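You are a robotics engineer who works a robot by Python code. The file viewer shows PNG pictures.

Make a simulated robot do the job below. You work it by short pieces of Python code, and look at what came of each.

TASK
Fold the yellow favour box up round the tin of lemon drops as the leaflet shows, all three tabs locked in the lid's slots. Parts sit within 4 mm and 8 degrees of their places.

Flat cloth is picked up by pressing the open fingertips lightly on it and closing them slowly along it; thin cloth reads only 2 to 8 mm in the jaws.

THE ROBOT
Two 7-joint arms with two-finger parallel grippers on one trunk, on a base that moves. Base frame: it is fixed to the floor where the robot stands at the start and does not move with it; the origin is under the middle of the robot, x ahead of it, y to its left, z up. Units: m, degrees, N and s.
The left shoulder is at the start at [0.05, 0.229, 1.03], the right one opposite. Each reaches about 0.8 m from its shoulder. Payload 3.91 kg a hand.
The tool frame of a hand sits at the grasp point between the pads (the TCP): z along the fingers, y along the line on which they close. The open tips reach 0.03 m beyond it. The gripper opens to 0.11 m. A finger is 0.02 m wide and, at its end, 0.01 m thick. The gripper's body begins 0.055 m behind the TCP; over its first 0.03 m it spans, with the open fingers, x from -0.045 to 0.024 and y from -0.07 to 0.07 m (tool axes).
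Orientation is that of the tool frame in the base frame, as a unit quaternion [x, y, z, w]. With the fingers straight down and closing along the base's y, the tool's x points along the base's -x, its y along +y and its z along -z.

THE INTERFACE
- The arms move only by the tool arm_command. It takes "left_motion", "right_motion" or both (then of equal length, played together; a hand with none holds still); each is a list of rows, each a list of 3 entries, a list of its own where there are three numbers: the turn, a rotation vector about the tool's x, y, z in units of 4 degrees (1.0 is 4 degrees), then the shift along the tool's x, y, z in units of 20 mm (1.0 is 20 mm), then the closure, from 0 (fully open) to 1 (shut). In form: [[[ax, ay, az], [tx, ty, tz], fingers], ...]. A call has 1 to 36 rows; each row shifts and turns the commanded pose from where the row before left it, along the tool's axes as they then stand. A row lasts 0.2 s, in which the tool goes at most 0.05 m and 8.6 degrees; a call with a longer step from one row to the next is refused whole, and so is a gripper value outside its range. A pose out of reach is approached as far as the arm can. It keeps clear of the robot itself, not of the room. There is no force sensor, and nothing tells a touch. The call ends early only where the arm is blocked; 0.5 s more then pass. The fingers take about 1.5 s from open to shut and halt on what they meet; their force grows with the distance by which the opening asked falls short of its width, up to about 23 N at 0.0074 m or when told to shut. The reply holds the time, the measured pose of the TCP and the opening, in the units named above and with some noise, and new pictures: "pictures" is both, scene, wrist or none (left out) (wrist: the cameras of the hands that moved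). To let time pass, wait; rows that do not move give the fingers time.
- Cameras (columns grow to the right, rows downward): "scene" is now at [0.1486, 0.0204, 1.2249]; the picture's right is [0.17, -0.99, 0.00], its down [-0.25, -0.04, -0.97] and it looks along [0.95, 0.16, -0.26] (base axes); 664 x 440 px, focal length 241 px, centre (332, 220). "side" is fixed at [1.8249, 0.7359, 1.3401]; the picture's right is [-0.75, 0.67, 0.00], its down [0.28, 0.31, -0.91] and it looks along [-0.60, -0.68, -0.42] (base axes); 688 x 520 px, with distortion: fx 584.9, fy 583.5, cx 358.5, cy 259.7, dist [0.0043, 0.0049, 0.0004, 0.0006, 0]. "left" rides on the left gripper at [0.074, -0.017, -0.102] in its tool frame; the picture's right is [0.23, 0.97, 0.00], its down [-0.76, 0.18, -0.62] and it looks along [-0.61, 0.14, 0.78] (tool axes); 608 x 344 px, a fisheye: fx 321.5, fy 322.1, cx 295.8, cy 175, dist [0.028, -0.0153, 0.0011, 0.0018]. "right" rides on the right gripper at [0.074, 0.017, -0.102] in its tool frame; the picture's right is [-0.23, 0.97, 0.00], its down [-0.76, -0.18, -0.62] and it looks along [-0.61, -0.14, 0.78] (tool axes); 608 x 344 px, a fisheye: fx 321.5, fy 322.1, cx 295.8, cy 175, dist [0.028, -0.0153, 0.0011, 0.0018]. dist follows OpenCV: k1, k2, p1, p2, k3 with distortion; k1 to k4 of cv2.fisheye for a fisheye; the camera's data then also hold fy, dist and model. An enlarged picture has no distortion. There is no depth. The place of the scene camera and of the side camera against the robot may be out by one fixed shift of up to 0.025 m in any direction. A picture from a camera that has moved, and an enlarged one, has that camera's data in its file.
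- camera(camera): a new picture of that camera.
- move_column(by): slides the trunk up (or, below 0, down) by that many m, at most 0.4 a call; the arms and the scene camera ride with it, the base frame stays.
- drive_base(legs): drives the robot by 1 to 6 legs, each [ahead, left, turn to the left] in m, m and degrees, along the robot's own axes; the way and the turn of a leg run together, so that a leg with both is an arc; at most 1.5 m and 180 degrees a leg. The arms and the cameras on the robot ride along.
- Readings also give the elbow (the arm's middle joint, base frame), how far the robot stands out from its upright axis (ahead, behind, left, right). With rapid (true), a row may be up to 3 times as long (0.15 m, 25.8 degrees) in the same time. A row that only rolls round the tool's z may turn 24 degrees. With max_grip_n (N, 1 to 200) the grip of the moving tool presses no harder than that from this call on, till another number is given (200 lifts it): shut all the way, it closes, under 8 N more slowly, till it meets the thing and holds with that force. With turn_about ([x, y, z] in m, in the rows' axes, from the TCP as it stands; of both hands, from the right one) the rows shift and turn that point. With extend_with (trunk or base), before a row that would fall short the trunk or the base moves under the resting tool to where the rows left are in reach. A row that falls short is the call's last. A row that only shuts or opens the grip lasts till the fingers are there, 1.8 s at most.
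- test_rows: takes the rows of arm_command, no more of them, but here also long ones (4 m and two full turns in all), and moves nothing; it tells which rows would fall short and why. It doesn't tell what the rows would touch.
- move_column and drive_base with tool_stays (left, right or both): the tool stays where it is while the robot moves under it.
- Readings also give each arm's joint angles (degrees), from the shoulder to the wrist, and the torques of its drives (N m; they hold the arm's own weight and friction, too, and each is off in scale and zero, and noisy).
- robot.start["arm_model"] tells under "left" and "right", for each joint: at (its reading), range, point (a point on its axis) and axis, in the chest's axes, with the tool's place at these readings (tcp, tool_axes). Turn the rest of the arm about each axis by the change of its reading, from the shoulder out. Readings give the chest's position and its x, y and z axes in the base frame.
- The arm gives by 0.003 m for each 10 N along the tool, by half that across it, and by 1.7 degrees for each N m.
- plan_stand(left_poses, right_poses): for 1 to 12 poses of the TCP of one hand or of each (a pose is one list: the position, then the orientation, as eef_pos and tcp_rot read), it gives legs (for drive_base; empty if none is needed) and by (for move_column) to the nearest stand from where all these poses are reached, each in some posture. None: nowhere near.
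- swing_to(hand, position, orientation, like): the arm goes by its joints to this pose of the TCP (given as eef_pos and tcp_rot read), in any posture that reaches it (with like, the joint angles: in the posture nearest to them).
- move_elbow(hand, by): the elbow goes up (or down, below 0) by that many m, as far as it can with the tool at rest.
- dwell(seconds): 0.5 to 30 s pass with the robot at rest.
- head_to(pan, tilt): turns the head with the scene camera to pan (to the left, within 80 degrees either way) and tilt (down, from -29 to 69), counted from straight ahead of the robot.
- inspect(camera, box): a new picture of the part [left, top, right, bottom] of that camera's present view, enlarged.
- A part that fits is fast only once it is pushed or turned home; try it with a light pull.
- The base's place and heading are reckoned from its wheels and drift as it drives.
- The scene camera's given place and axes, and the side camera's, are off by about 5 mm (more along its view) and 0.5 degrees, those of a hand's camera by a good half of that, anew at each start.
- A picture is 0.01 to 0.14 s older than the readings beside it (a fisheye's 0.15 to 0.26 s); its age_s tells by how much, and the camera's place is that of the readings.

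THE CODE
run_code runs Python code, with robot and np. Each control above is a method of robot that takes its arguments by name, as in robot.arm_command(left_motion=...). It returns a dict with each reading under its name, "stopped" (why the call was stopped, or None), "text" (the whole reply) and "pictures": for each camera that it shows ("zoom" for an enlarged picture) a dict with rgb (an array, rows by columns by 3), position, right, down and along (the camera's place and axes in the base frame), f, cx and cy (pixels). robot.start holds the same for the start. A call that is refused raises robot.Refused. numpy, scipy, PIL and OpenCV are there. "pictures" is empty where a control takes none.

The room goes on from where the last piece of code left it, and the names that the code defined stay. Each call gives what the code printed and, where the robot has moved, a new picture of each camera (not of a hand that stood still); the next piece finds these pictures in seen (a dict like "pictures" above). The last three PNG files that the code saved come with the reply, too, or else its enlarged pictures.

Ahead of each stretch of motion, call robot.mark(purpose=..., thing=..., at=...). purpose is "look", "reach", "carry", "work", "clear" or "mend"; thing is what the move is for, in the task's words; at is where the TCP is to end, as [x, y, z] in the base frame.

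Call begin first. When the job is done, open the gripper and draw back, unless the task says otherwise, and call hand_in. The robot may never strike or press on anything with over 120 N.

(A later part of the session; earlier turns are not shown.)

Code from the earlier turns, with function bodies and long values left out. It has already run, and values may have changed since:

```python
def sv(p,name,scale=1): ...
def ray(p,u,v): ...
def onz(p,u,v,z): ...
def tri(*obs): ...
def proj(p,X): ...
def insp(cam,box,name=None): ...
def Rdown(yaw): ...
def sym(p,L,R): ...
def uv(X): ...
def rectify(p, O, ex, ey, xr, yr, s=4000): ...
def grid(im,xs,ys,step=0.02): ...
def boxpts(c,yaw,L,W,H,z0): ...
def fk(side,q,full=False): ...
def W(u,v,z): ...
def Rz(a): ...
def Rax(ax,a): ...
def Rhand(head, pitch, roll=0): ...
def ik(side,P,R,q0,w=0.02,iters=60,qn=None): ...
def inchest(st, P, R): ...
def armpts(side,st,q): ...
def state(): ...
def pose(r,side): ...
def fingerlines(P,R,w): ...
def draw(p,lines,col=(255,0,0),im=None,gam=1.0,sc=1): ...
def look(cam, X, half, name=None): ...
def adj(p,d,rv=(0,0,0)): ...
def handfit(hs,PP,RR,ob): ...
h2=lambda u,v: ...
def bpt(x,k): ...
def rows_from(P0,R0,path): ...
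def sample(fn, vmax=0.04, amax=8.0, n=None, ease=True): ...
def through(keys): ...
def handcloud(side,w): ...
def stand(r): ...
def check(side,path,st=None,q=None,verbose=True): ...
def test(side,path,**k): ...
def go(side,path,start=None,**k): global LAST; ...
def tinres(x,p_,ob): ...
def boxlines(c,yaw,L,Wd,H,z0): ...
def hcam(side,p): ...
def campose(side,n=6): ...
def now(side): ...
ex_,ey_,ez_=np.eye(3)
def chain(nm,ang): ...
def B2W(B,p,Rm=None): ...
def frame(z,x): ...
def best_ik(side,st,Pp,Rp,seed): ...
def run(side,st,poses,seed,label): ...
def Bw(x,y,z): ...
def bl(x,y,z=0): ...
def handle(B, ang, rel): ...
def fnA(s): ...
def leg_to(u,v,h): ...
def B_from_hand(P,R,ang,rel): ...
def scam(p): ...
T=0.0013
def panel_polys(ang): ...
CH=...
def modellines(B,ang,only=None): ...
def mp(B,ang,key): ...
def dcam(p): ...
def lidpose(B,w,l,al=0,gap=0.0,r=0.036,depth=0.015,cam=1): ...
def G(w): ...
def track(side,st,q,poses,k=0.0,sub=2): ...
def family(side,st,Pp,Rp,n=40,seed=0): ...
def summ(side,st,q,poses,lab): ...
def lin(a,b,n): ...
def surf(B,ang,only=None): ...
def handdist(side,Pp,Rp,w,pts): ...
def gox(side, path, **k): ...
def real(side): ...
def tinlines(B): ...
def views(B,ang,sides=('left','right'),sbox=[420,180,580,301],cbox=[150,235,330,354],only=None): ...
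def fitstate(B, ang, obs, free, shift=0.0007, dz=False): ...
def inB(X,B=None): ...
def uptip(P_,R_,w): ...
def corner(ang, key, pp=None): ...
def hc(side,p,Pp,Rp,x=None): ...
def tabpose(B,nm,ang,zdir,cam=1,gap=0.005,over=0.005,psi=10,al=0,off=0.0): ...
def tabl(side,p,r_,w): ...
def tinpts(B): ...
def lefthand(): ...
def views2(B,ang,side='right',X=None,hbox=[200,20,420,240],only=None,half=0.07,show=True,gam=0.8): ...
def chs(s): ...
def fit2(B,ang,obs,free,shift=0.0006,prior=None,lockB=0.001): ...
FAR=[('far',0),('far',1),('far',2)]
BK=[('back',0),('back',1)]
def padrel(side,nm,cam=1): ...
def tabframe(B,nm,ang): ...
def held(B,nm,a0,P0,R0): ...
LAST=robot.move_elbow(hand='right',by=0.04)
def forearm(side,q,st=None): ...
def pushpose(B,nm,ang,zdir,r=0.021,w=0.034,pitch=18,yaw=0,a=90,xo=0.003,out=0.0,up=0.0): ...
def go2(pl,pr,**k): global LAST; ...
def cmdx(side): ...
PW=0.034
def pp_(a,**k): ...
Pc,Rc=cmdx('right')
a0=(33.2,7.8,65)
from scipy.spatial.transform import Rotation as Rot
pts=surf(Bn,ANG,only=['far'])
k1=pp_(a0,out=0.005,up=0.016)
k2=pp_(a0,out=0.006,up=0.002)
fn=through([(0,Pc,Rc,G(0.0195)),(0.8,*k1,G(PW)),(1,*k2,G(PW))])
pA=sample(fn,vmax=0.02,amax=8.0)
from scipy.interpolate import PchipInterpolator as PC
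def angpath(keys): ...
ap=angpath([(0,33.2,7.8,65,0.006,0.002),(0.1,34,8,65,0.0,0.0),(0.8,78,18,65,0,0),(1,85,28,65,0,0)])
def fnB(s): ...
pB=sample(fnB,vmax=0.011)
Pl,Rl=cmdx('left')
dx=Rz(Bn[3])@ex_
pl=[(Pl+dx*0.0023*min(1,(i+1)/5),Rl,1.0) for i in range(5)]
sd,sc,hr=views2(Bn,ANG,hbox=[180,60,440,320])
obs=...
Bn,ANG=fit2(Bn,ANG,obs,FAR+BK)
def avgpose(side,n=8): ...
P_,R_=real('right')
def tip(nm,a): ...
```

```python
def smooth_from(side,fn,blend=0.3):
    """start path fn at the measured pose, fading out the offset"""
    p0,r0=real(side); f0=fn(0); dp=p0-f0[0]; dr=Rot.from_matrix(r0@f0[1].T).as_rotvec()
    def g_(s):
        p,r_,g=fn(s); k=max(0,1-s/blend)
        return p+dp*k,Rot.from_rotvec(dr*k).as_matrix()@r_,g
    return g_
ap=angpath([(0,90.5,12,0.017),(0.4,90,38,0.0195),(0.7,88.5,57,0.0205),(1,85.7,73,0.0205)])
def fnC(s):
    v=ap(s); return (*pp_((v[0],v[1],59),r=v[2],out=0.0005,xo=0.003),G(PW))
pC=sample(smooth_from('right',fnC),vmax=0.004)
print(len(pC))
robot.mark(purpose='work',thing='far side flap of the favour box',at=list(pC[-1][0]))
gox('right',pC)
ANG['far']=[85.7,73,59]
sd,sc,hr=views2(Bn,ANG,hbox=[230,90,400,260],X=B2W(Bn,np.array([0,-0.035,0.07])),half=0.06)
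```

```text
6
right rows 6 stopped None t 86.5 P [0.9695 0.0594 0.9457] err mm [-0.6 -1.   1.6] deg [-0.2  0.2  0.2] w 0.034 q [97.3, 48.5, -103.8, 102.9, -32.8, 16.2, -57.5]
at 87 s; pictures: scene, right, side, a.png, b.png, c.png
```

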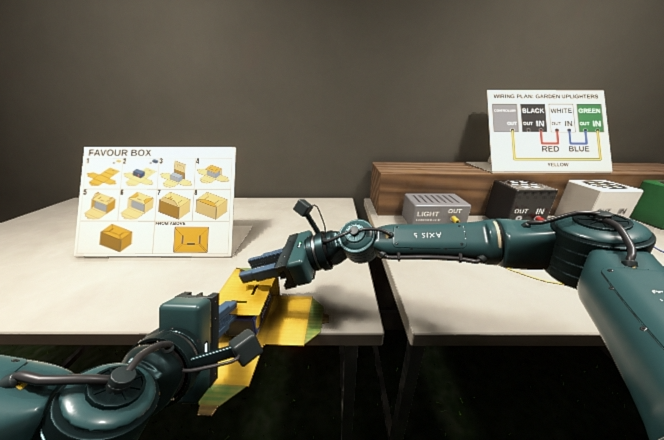

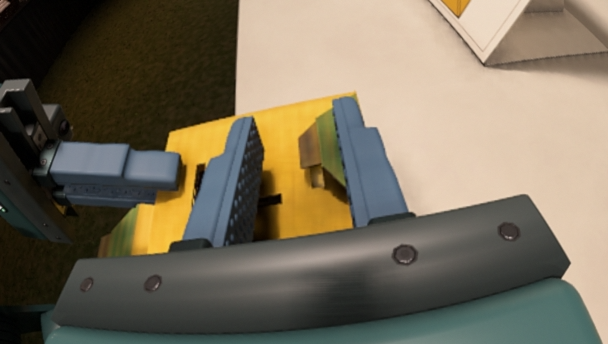

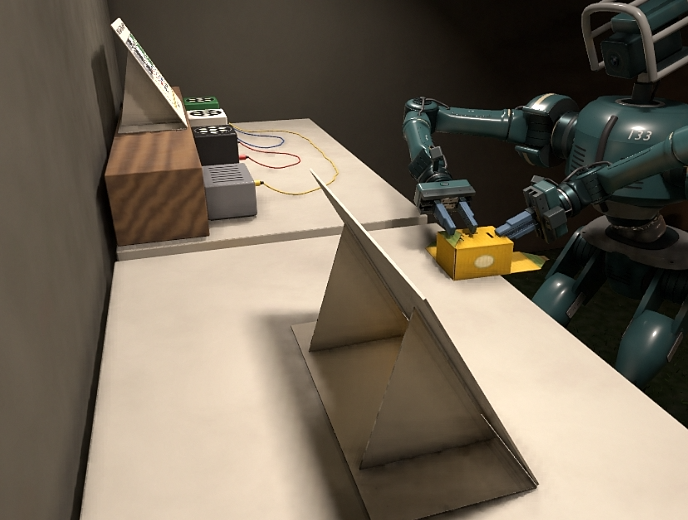

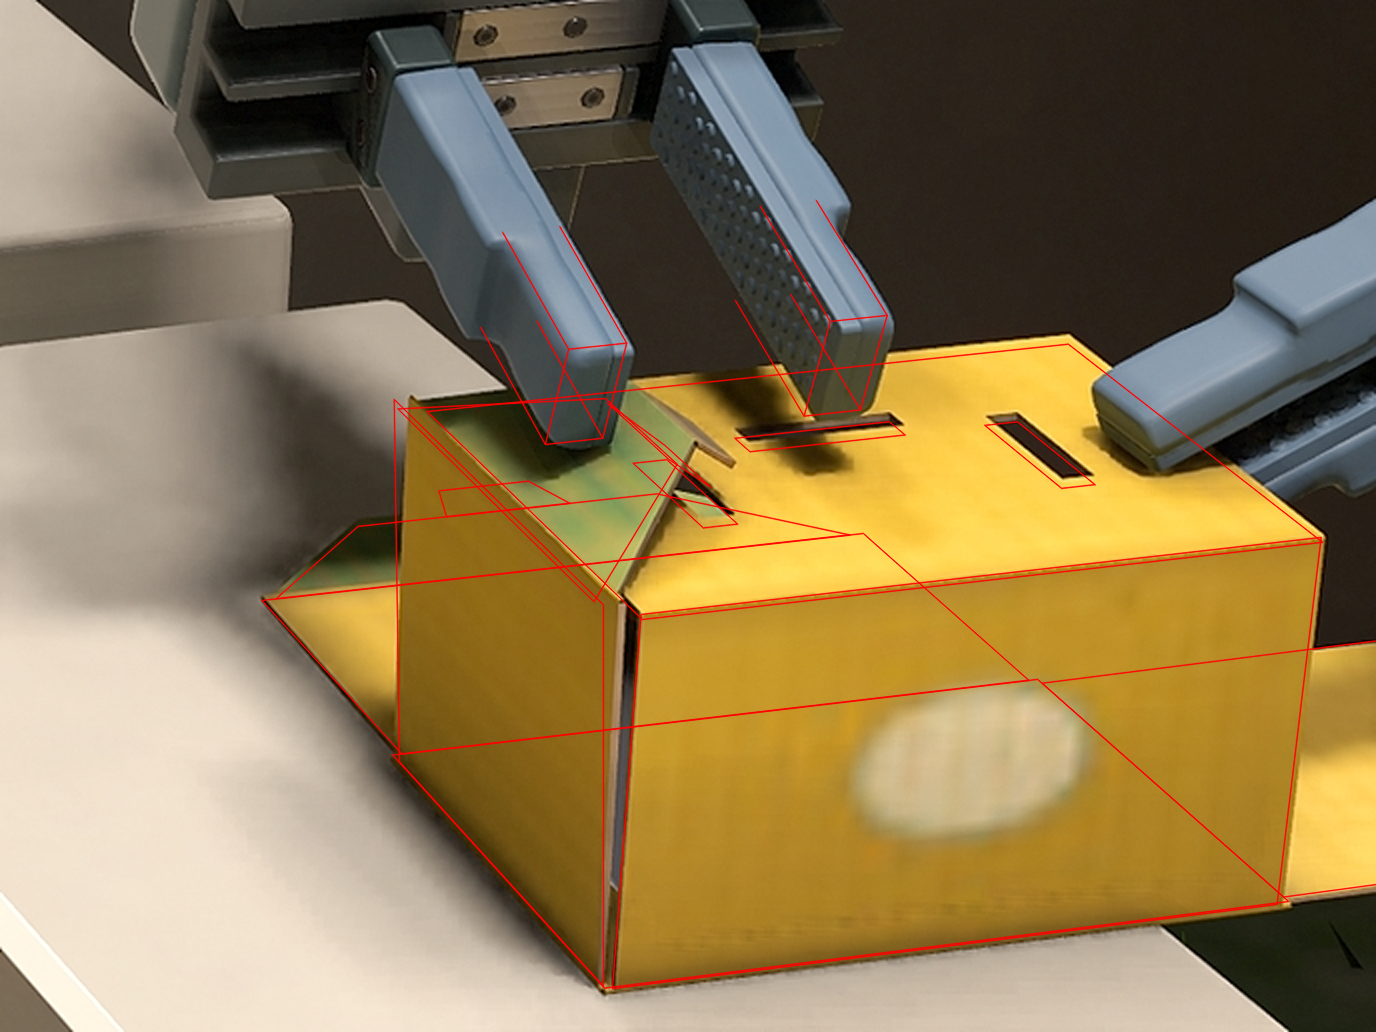

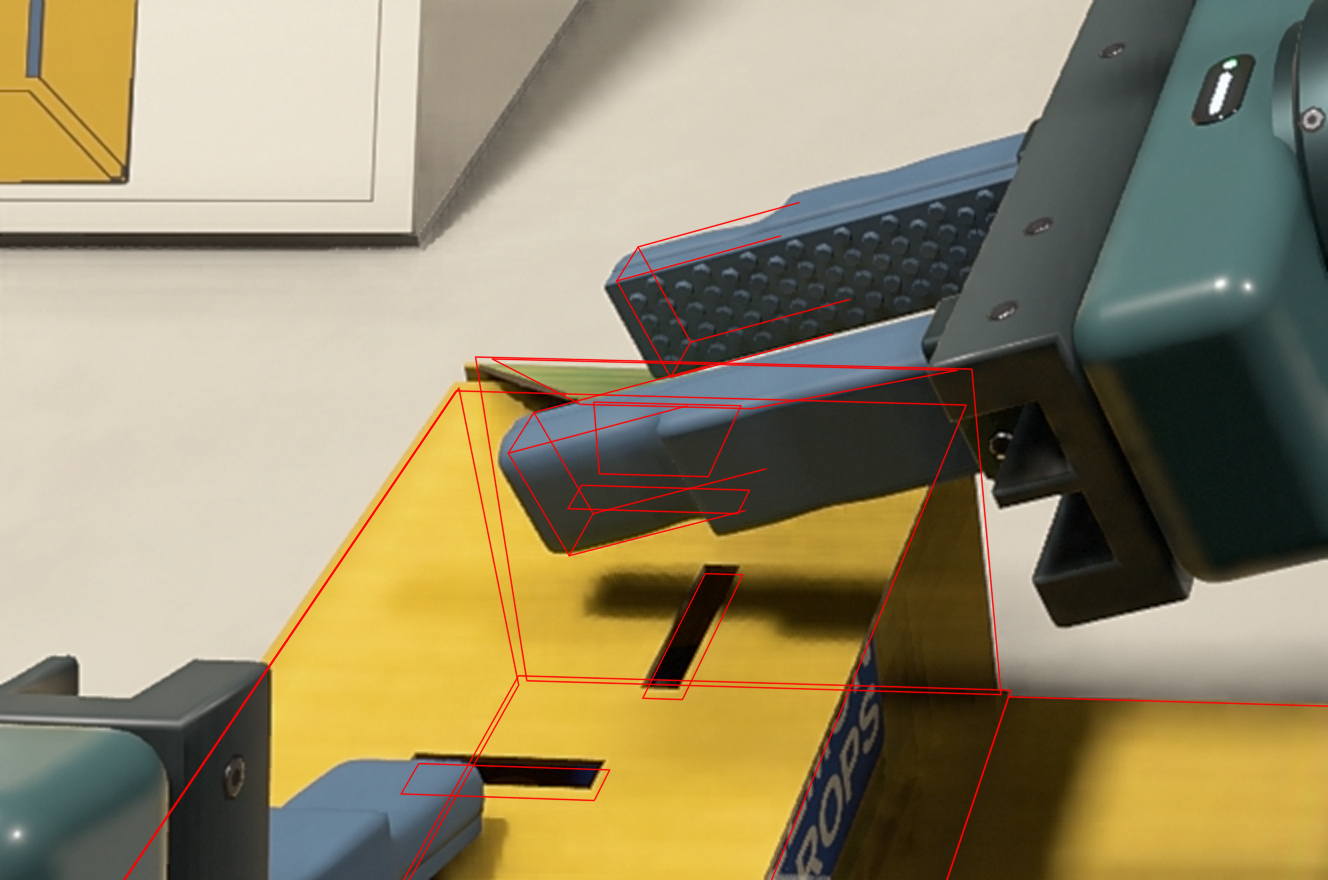

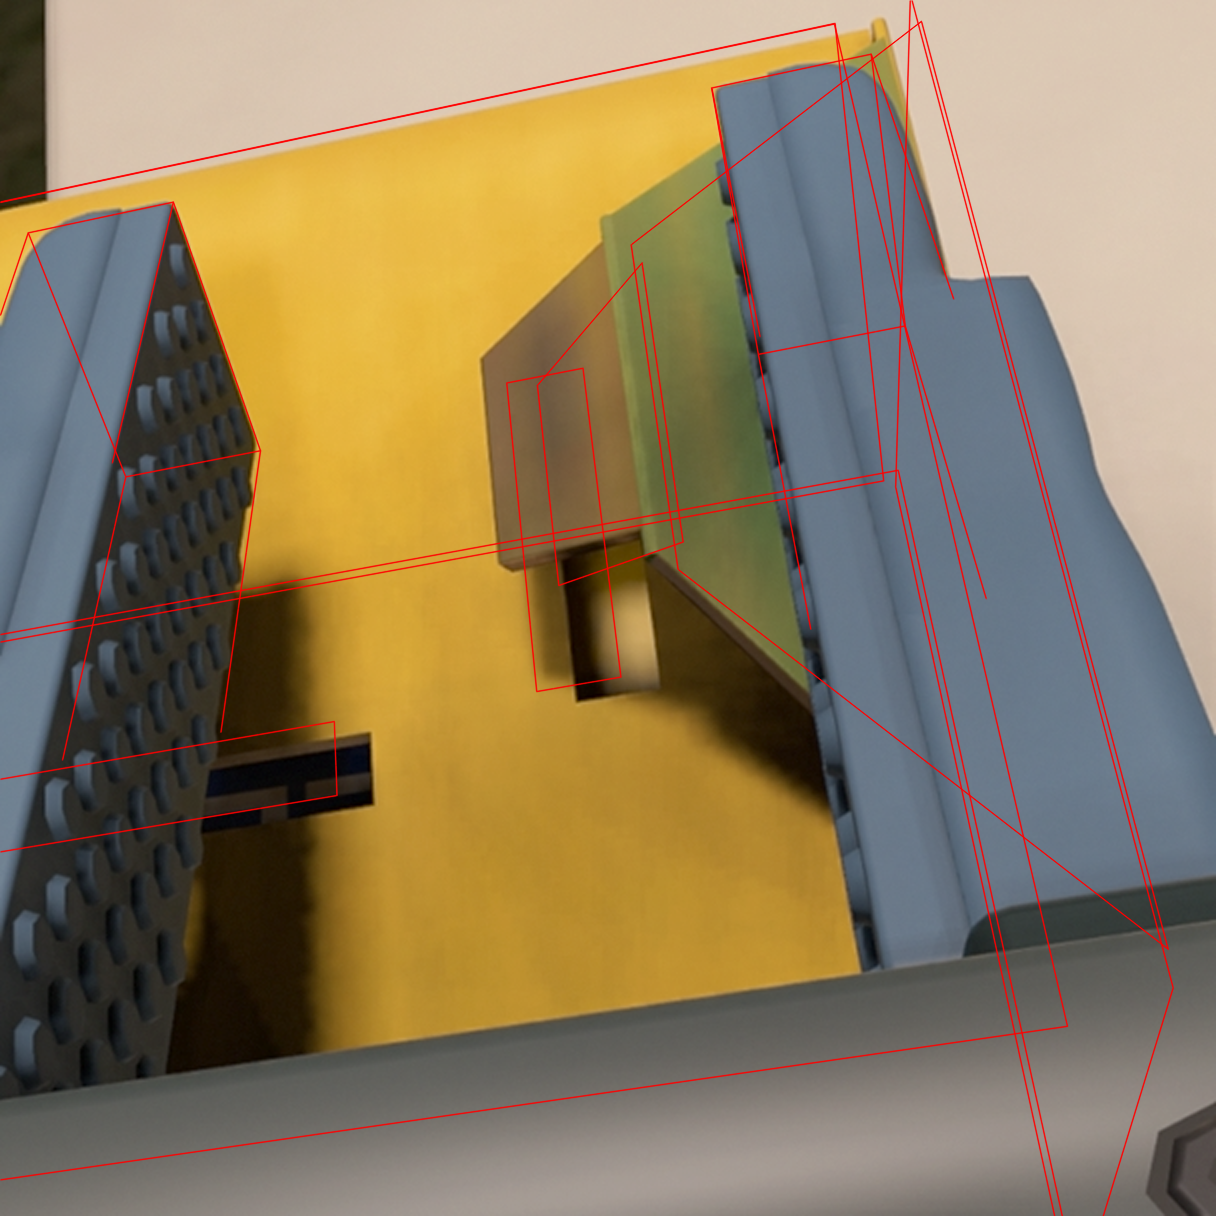

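```python
obs=[(sd,{('far0',1,'m'):(620,599),('far0',2,'m'):(413,398),('far1',1,'m'):(694,441),('far2',1,'m'):(734,463),('back1',3,'o'):(641,614),('back1',0,'o'):(1324,536),('back1',1,'o'):(1070,335),('front0',1):(262,599),('base',0):(1289,903),('base',1):(603,990)}),
(sc,{('far0',1,'m'):(467,365),('back1',3,'o'):(456,382)}),
(hr,{('far1',1,'m'):(605,216),('far1',2,'m'):(650,556),('far2',1,'o'):(481,358),('far2',2,'o'):(498,562),('sf',1):(577,701),('sf',2):(660,689),('sF',0):(371,733),('sF',1):(374,804),('far0',1,'m'):(879,20)})]
B1,A1=fit2(Bn,ANG,obs,FAR+BK,shift=0.002)
B1,A1=fit2(Bn,ANG,obs[:2],FAR+BK)
print(tip('far',A1['far']))
P_,R_=real('right'); print(inB(P_+R_@np.array([-0.01,0.017,0.03])), inB(pC[-1][0]+pC[-1][1]@np.array([-0.01,0.017,0.03])))
print(np.array(chain('far',A1['far'])[0])*1000)
```

```text
B [ 0.9545  0.094   0.8492 63.0583] {'back': [90.4, 89.9], 'front': [0, 0, 0], 'near': [0.5, 0.0, 0.0], 'far': [90.4, 60.2, 60.5]} maxres 4.2 shifts [-1.9 -1.4 -0.8 -0.1  0.3 -0.3 -1.1  1.4  1.1]
B [ 0.9541  0.0942  0.8492 63.0057] {'back': [90.3, 89.6], 'front': [0, 0, 0], 'near': [0.5, 0.0, 0.0], 'far': [89.2, 63.3, 61.5]} maxres 1.4 shifts [-0.  -0.2 -0.1 -0.1  0.1 -0.1]
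[27.9743 73.1913]
[[  1.8 -47.2  76.6]] [[  3.  -47.4  75.2]]
[[ -0.     -60.7     -0.6   ]
 [  0.     -61.6947  67.2927]
 [  0.     -37.7592  79.7864]
 [  0.     -27.9743  73.1913]]
at 87 s; pictures: none, as the robot has not moved
```

```python
def cpt(nm,a,r):
    o=CH[nm][0]; pts,ds=chain(nm,a); d=ds[1]; n=d@ez_*o-(d@o)*ez_
    return pts[1]+r*d+n*T/2
def relpath(side,nm,keys,r,g,vmax=0.003,extra=None,B=None):
    B=Bn if B is None else B
    ap=angpath(keys); p0,r0=real(side); c0=cpt(nm,[*ap(0)[:2],60],r)
    def fn(s):
        v=ap(s); d=cpt(nm,[v[0],v[1],60],r)-c0
        if len(v)>2: d=d+ez_*v[2]
        if len(v)>3: d=d+CH[nm][0]*v[3]
        return p0+Rz(B[3])@d,r0,g
    return sample(fn,vmax=vmax)
Bn,ANG=B1,A1
pD=relpath('right','far',[(0,89.7,62),(1,85.5,75)],0.0172,G(PW))
print(len(pD),inB(pD[-1][0])-inB(real('right')[0]))
robot.mark(purpose='work',thing='far side flap of the favour box',at=list(pD[-1][0]))
gox('right',pD)
ANG['far']=[85.5,75,61]
sd,sc,hr=views2(Bn,ANG,hbox=[230,90,400,260],X=B2W(Bn,np.array([0,-0.035,0.07])),half=0.06)
```

```text
3 [[ 0.  -3.8 -2.6]]
right rows 3 stopped None t 87.4 P [0.972  0.0593 0.943 ] err mm [-0.9  1.6 -0.1] deg [0. 0. 0.] w 0.034 q [96.4, 48.3, -103.1, 102.2, -32.7, 16.7, -58.2]
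at 87 s; pictures: scene, side, a.png, b.png, c.png
```

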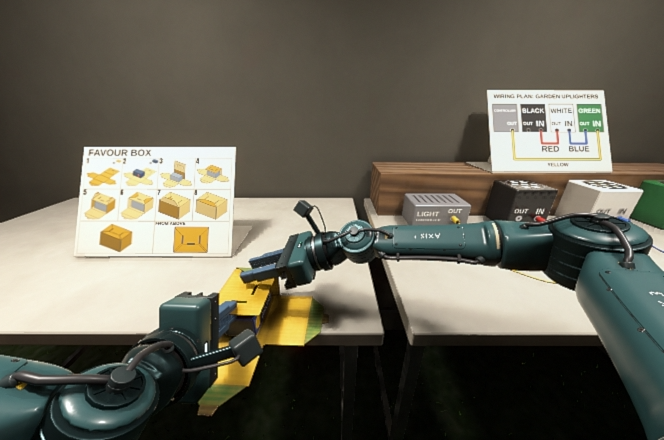

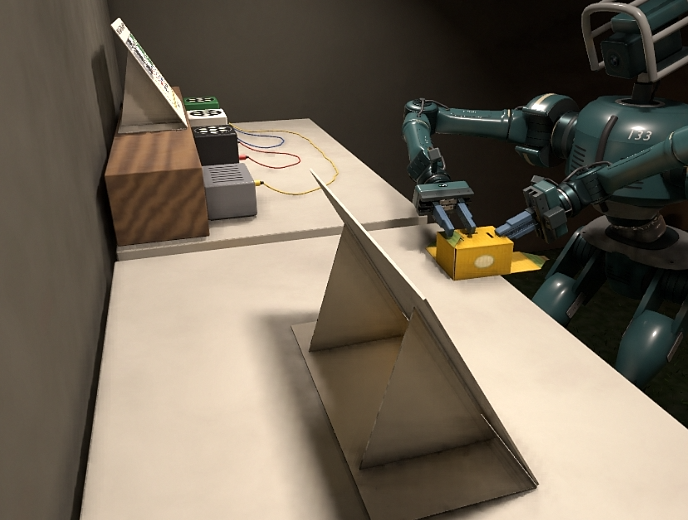

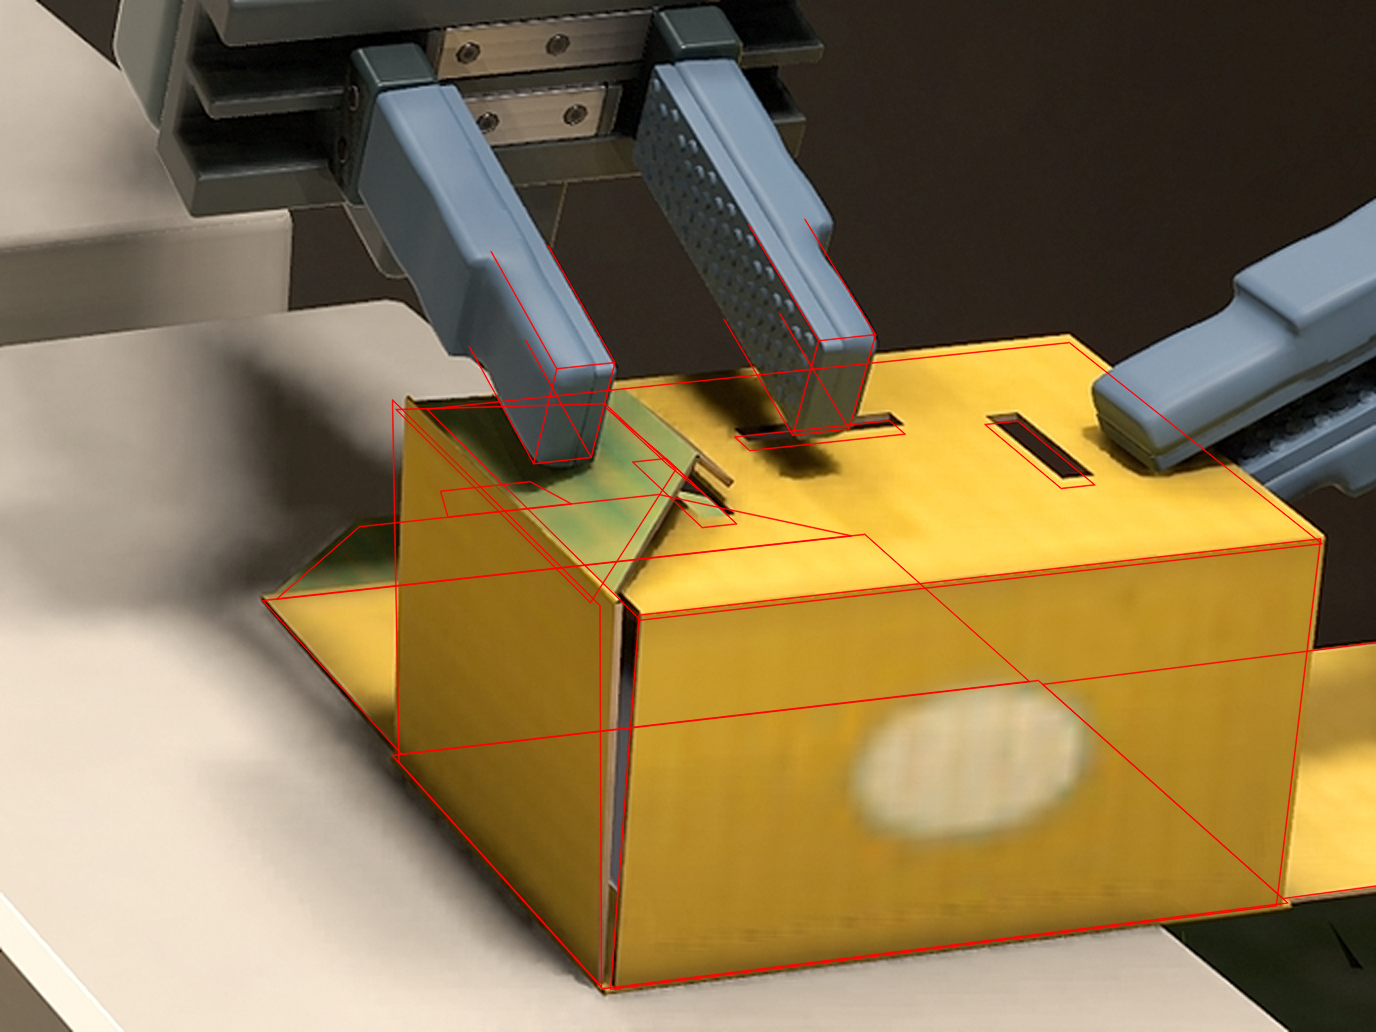

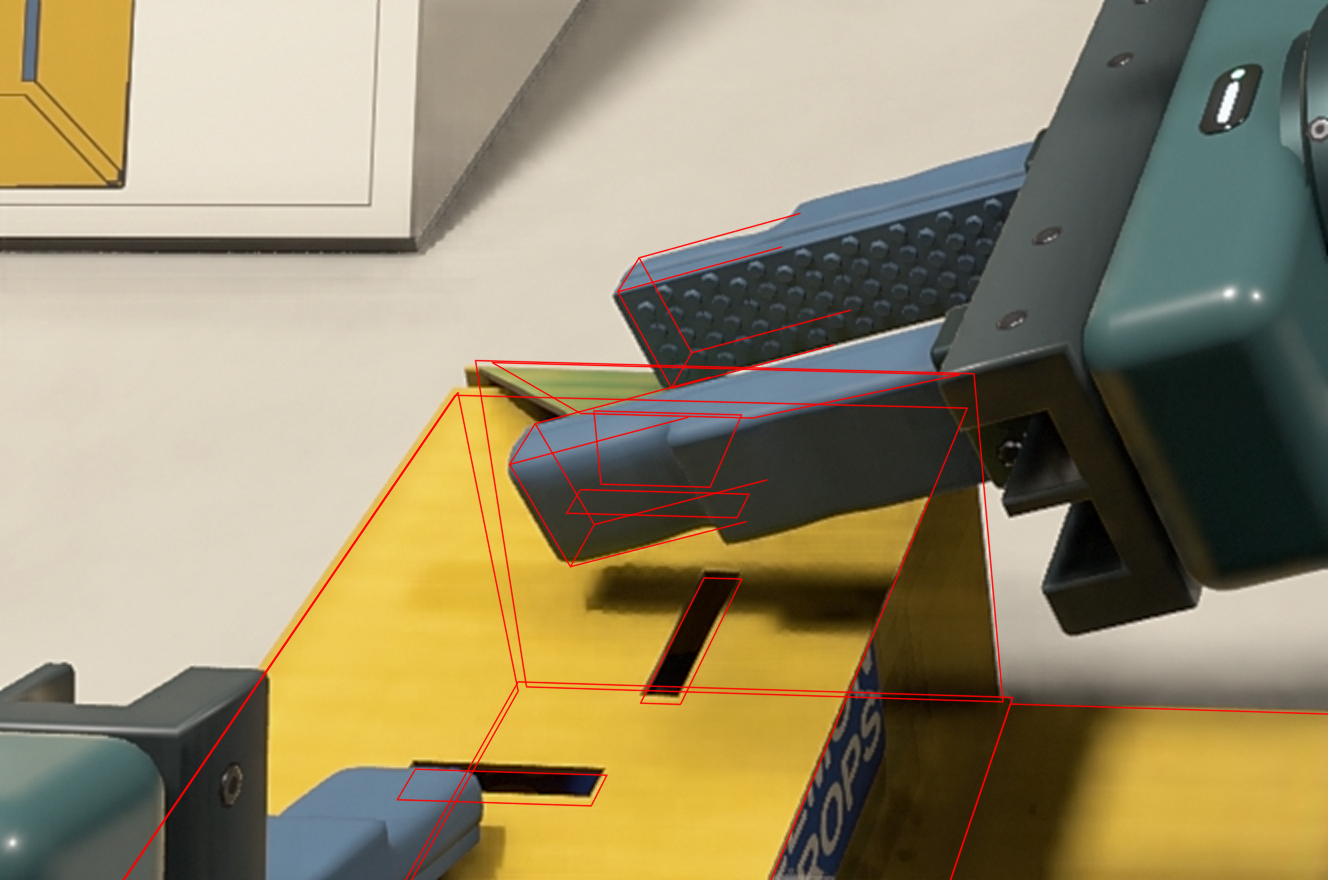

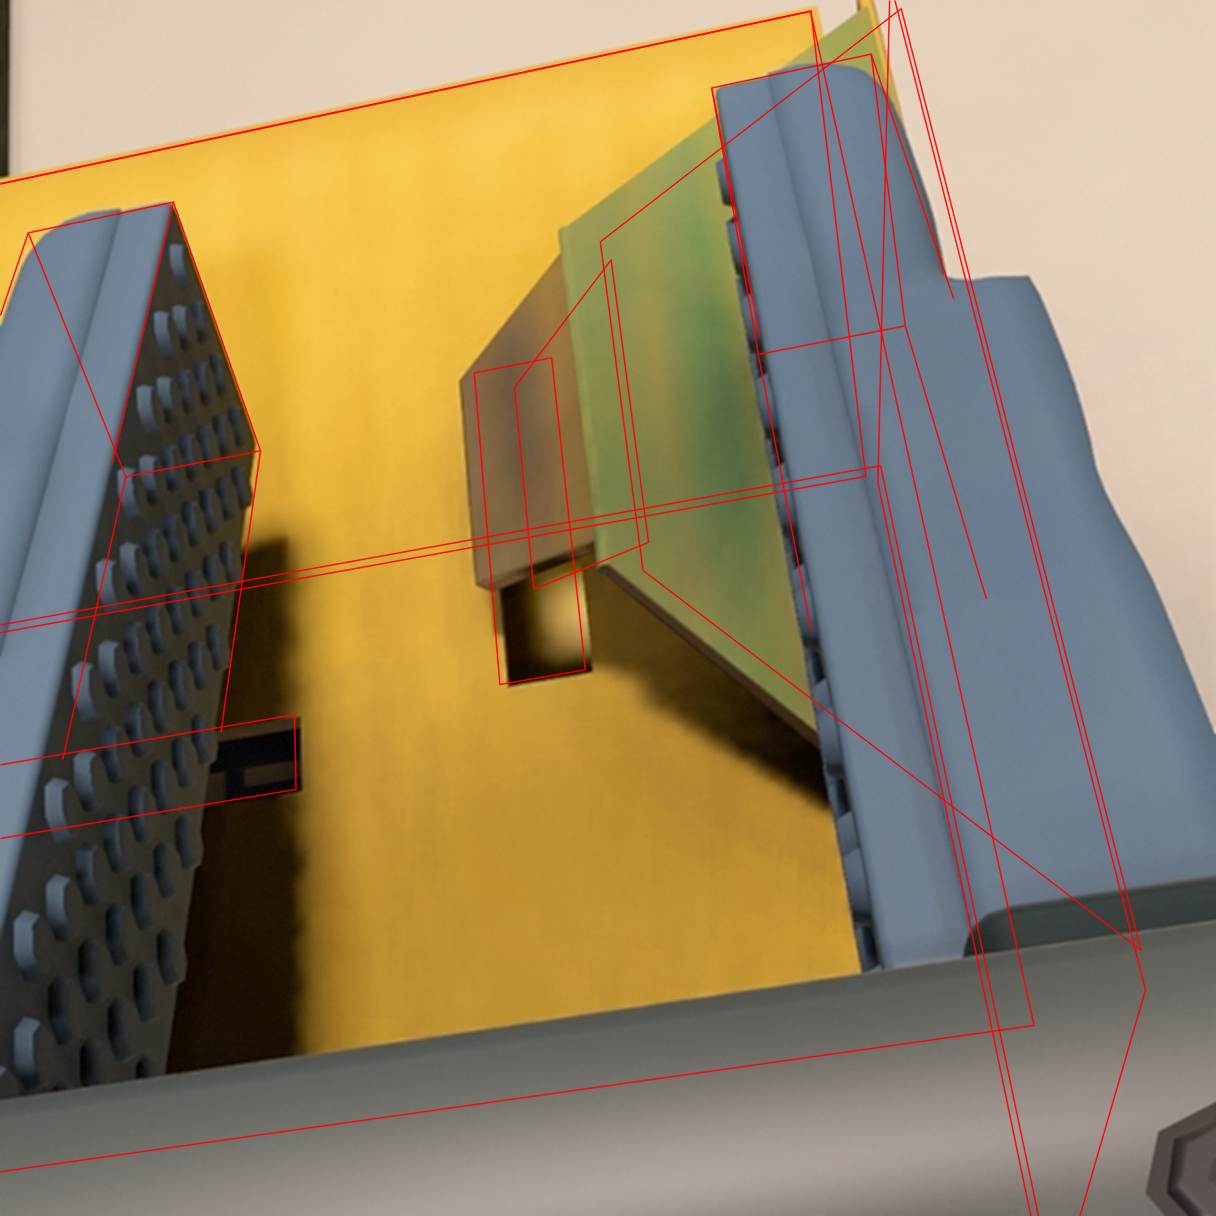

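```python
import scipy.optimize as so
def cor(ang,key):
    if key[0][0]=='s':
        pp=panel_polys(ang); d=chain('back',ang['back'])[1][1]; n=np.array([d[2],0,-d[0]])
        return np.array(pp[key[0]][key[1]])+n*T*(0 if len(key)>2 and key[2]=='i' else 1)
    return corner(ang,key)
def fit3(B,ang,obs,free,sig=None,lockB=0.001,verbose=True):
    sig=sig or [0.0005]*len(obs)
    def unpack(x):
        B_=np.array(B,float).copy(); B_[0]+=x[0]; B_[1]+=x[1]; B_[3]+=x[2]
        a={k:list(map(float,v)) for k,v in ang.items()}
        for i,(nm,j) in enumerate(free): a[nm][j]+=x[3+i]
        return B_,a,x[3+len(free):].reshape(-1,3)
    def res(x,only=False):
        B_,a,sh=unpack(x); o=[]
        for (p,ob),s_,sg in zip(obs,sh,sig):
            for k,(u,v) in ob.items():
                X=B2W(B_,cor(a,k))-s_
                o+=list(np.ravel(proj(p,X))-np.array(h2(u,v)))
        if only: return np.array(o)
        for s_,sg in zip(sh,sig): o+=list(s_/sg)
        o+=list(x[:2]/lockB*0.3)+[x[2]*0.3]+list(x[3:3+len(free)]*0.01)
        return np.array(o)
    r=so.least_squares(res,np.zeros(3+len(free)+3*len(obs)),x_scale=[1e-3,1e-3,1]+[1]*len(free)+[1e-3]*3*len(obs))
    B_,a,sh=unpack(r.x)
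    if verbose: print('B',B_.round(4),{k:np.round(v,1).tolist() for k,v in a.items()},'maxres',np.abs(res(r.x,True)).max().round(1),'shift(box)',(sh@Rz(B_[3])*1000).round(1).tolist())
    return B_,a,sh
obs=[(sd,{('far0',1,'m'):(617,599),('far0',2,'m'):(408,398),('far1',1,'m'):(697,456),('far2',1,'m'):(731,484),('back1',3,'o'):(640,614),('back1',0,'o'):(1324,536),('back1',1,'o'):(1070,335),('front0',1):(262,599),('base',0):(1289,903),('base',1):(603,990),('sf',0):(734,513),('sn',0):(1070,479),('sn',3):(1093,476),('sF',2):(891,413)}),
(hr,{('far1',1,'m'):(564,230),('far1',2,'m'):(603,568),('far2',1,'o'):(460,381),('far2',2,'o'):(477,583),('sf',1):(508,686),('sf',2):(592,670),('sF',0):(300,716),('sF',1):(301,791),('back1',3,'o'):(816,7)})]
B1,A1,sh=fit3(Bn,ANG,obs,FAR+BK,sig=[0.0003,0.003])
print(np.array(chain('far',A1['far'])[0])*1000)
P_,R_=real('right'); P_=P_+sh[1]
print(inB(P_+R_@np.array([-0.01,0.017,0.03]),B1), inB(P_+R_@np.array([-0.01,-0.017,0.03]),B1))
```

```text
B [ 0.9543  0.0947  0.8492 63.0389] {'back': [90.7, 89.3], 'front': [0.0, 0.0, 0.0], 'near': [0.5, 0.0, 0.0], 'far': [88.6, 69.2, 62.7]} maxres 4.0 shift(box) [[-0.0, -0.0, -0.2], [0.9, 0.6, 0.2]]
[[ -0.     -60.7     -0.6   ]
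 [  0.     -62.4123  67.2784]
 [  0.     -37.4133  77.4788]
 [  0.     -28.4409  69.8148]]
[[  3.1 -48.6  74.1]] [[  2.9 -14.6  74.2]]
at 87 s; pictures: none, as the robot has not moved
```

```python
Bn,ANG=B1,A1
p0,r0=real('right'); oy=Rz(Bn[3])@CH['far'][0]
ws=np.linspace(0.034,0.014,7)[1:]
pE=[(p0+oy*(0.034-w_)/2,r0,G(w_)) for w_ in ws]
gox('right',pE)
ANG['far']=[88,70,80]
sd,sc,hr=views2(Bn,ANG,hbox=[240,90,410,260],X=B2W(Bn,np.array([0,-0.035,0.07])),half=0.06)
```

```text
right rows 6 stopped None t 88.8 P [0.9821 0.0532 0.9424] err mm [ 1.2 -1.6 -0.6] deg [-0.2  0.3 -0. ] w 0.0144 q [95.7, 47.8, -102.0, 99.7, -32.3, 18.8, -58.8]
at 89 s; pictures: scene, right, side, a.png, b.png, c.png
```

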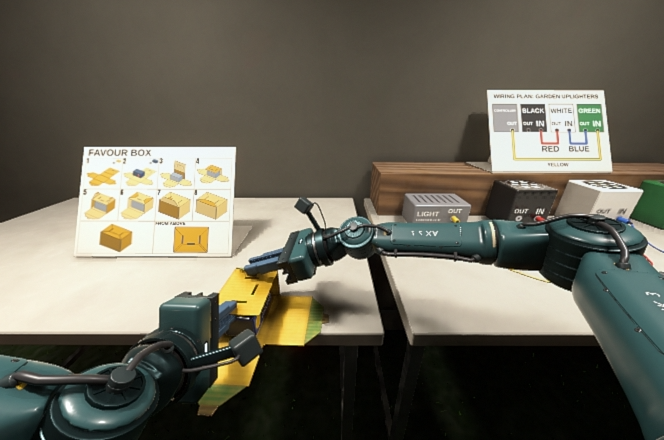

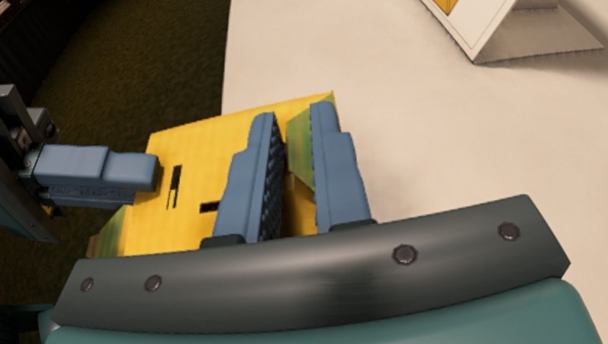

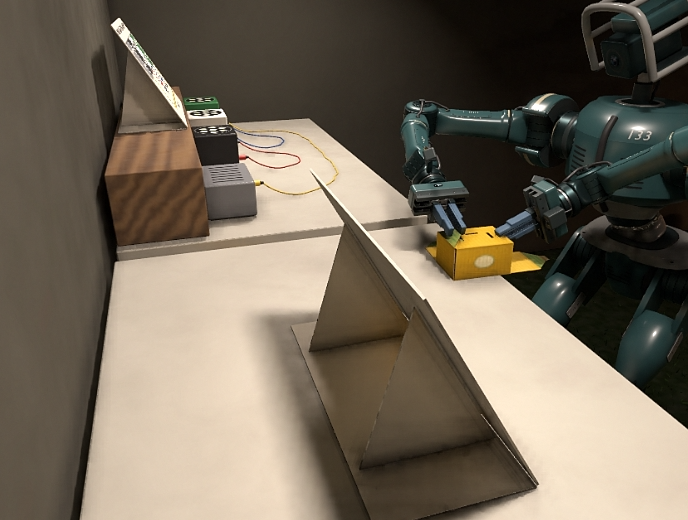

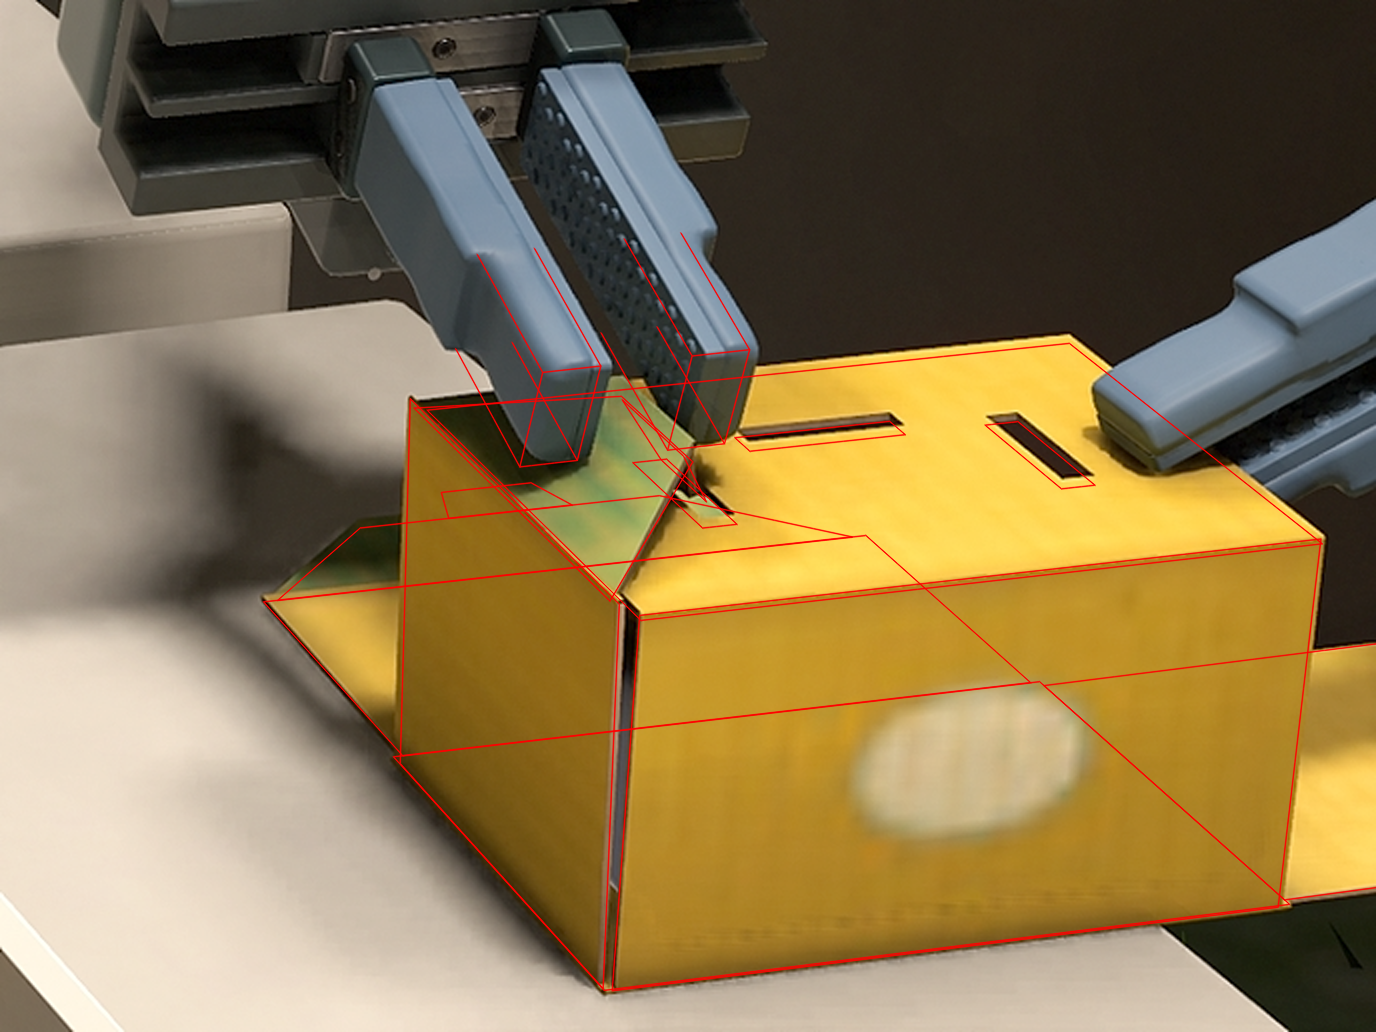

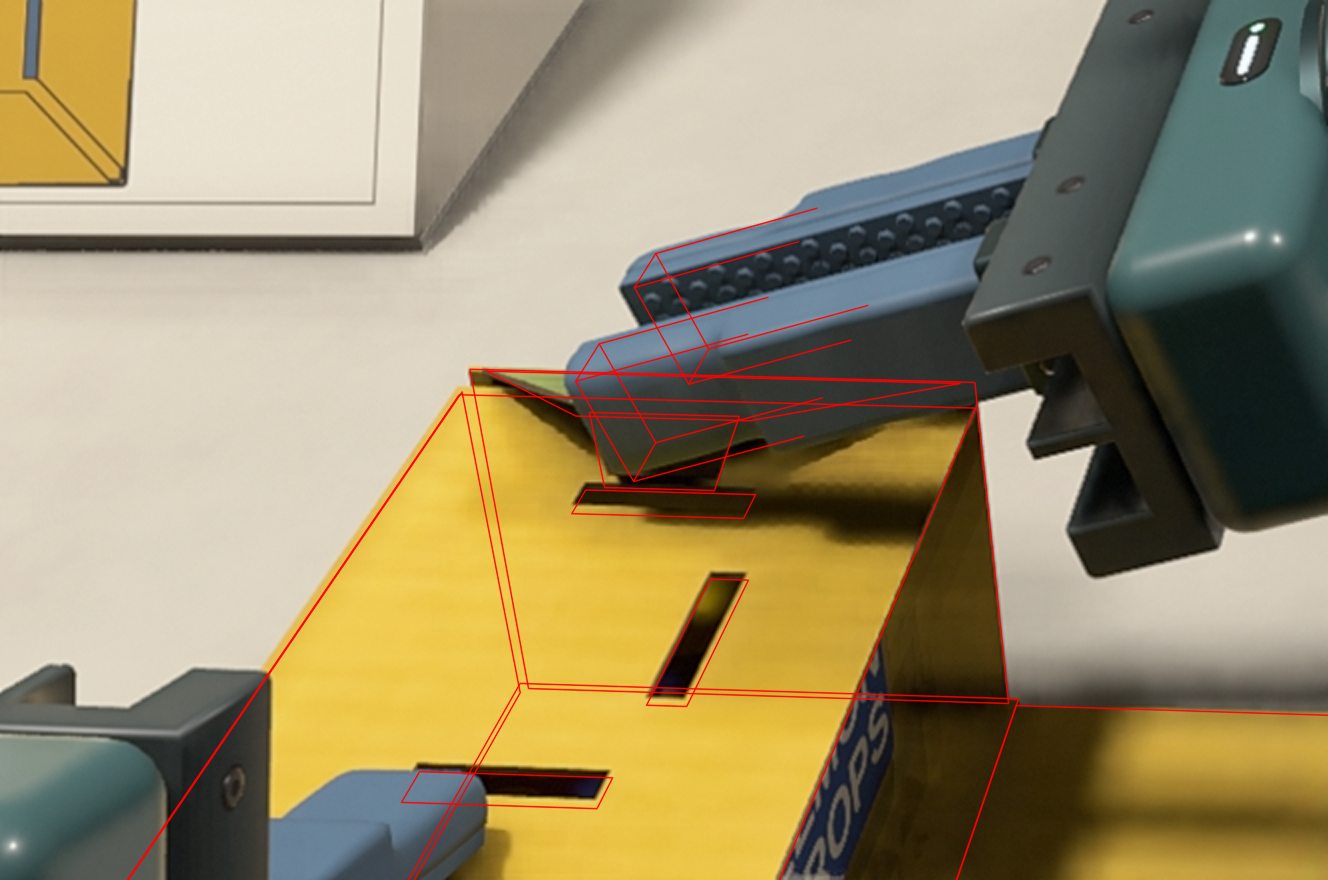

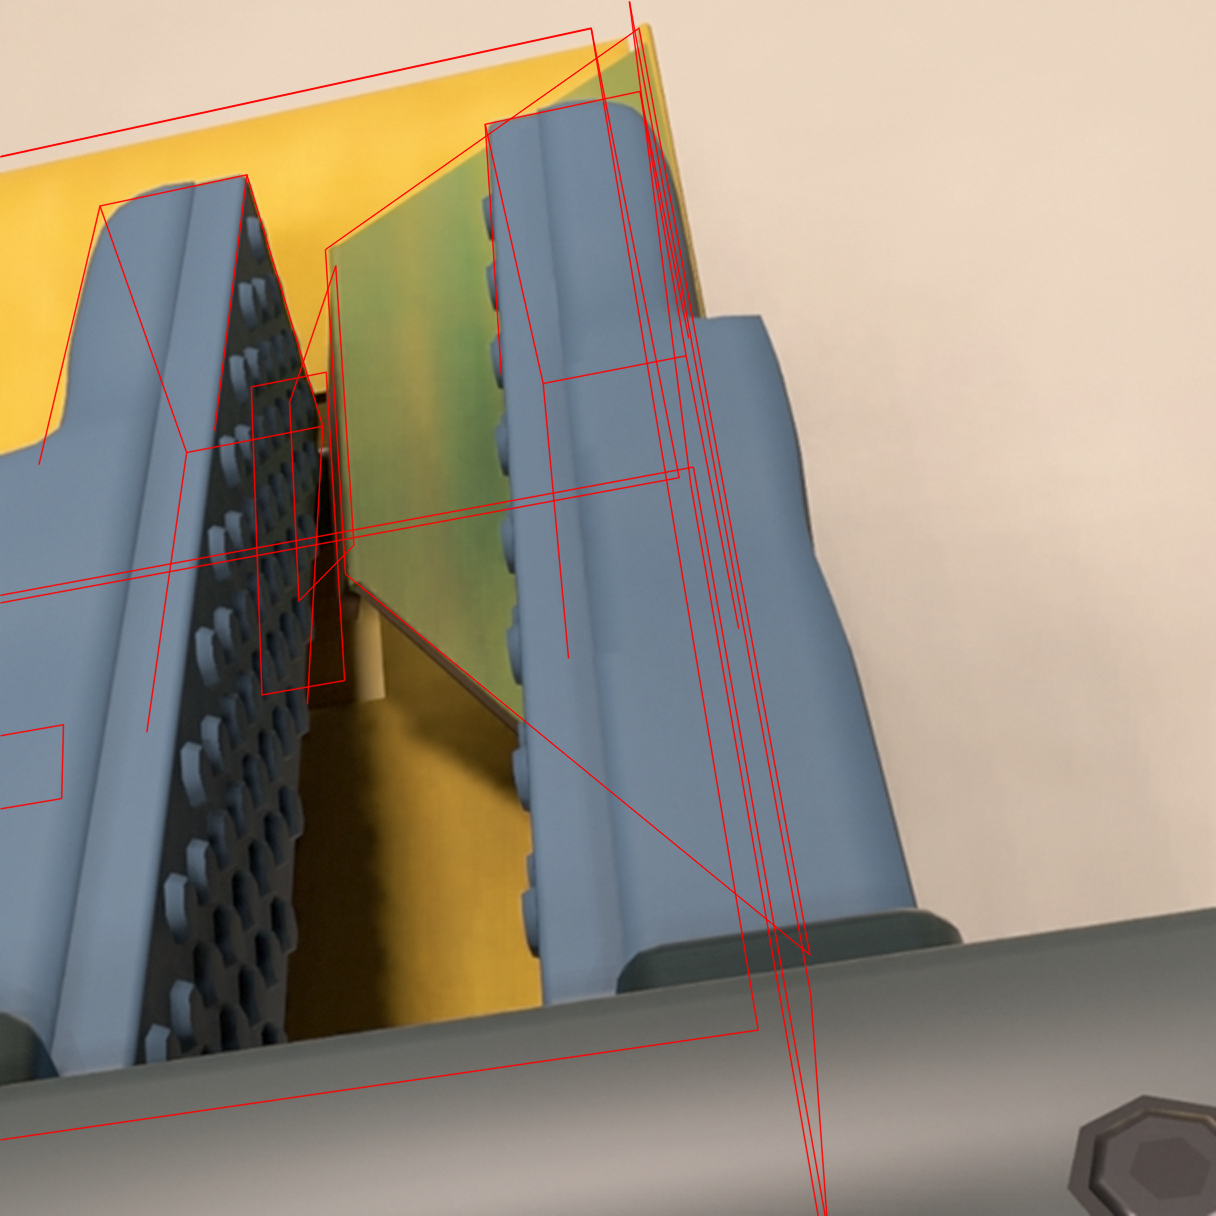

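```python
from PIL import Image
def crop(p,X,half=90,sc=6,name='a.png',lines=None,gam=0.8):
    u,v=np.ravel(proj(p,X)); im=p['rgb']
    x0,y0=int(u-half),int(v-half)
    a=(255*(im[max(0,y0):y0+2*half,max(0,x0):x0+2*half]/255.)**gam).astype(np.uint8)
    Image.fromarray(a).resize((a.shape[1]*sc,a.shape[0]*sc),Image.LANCZOS).save(name); print('origin',x0,y0)
Xs=B2W(Bn,np.array([0.005,-0.033,0.07]))
crop(sd,Xs,half=60,sc=9,name='a.png'); crop(sc,Xs,half=70,sc=8,name='b.png',gam=0.5)
```

```text
origin 286 177
origin 243 164
at 89 s; pictures: a.png, b.png
```

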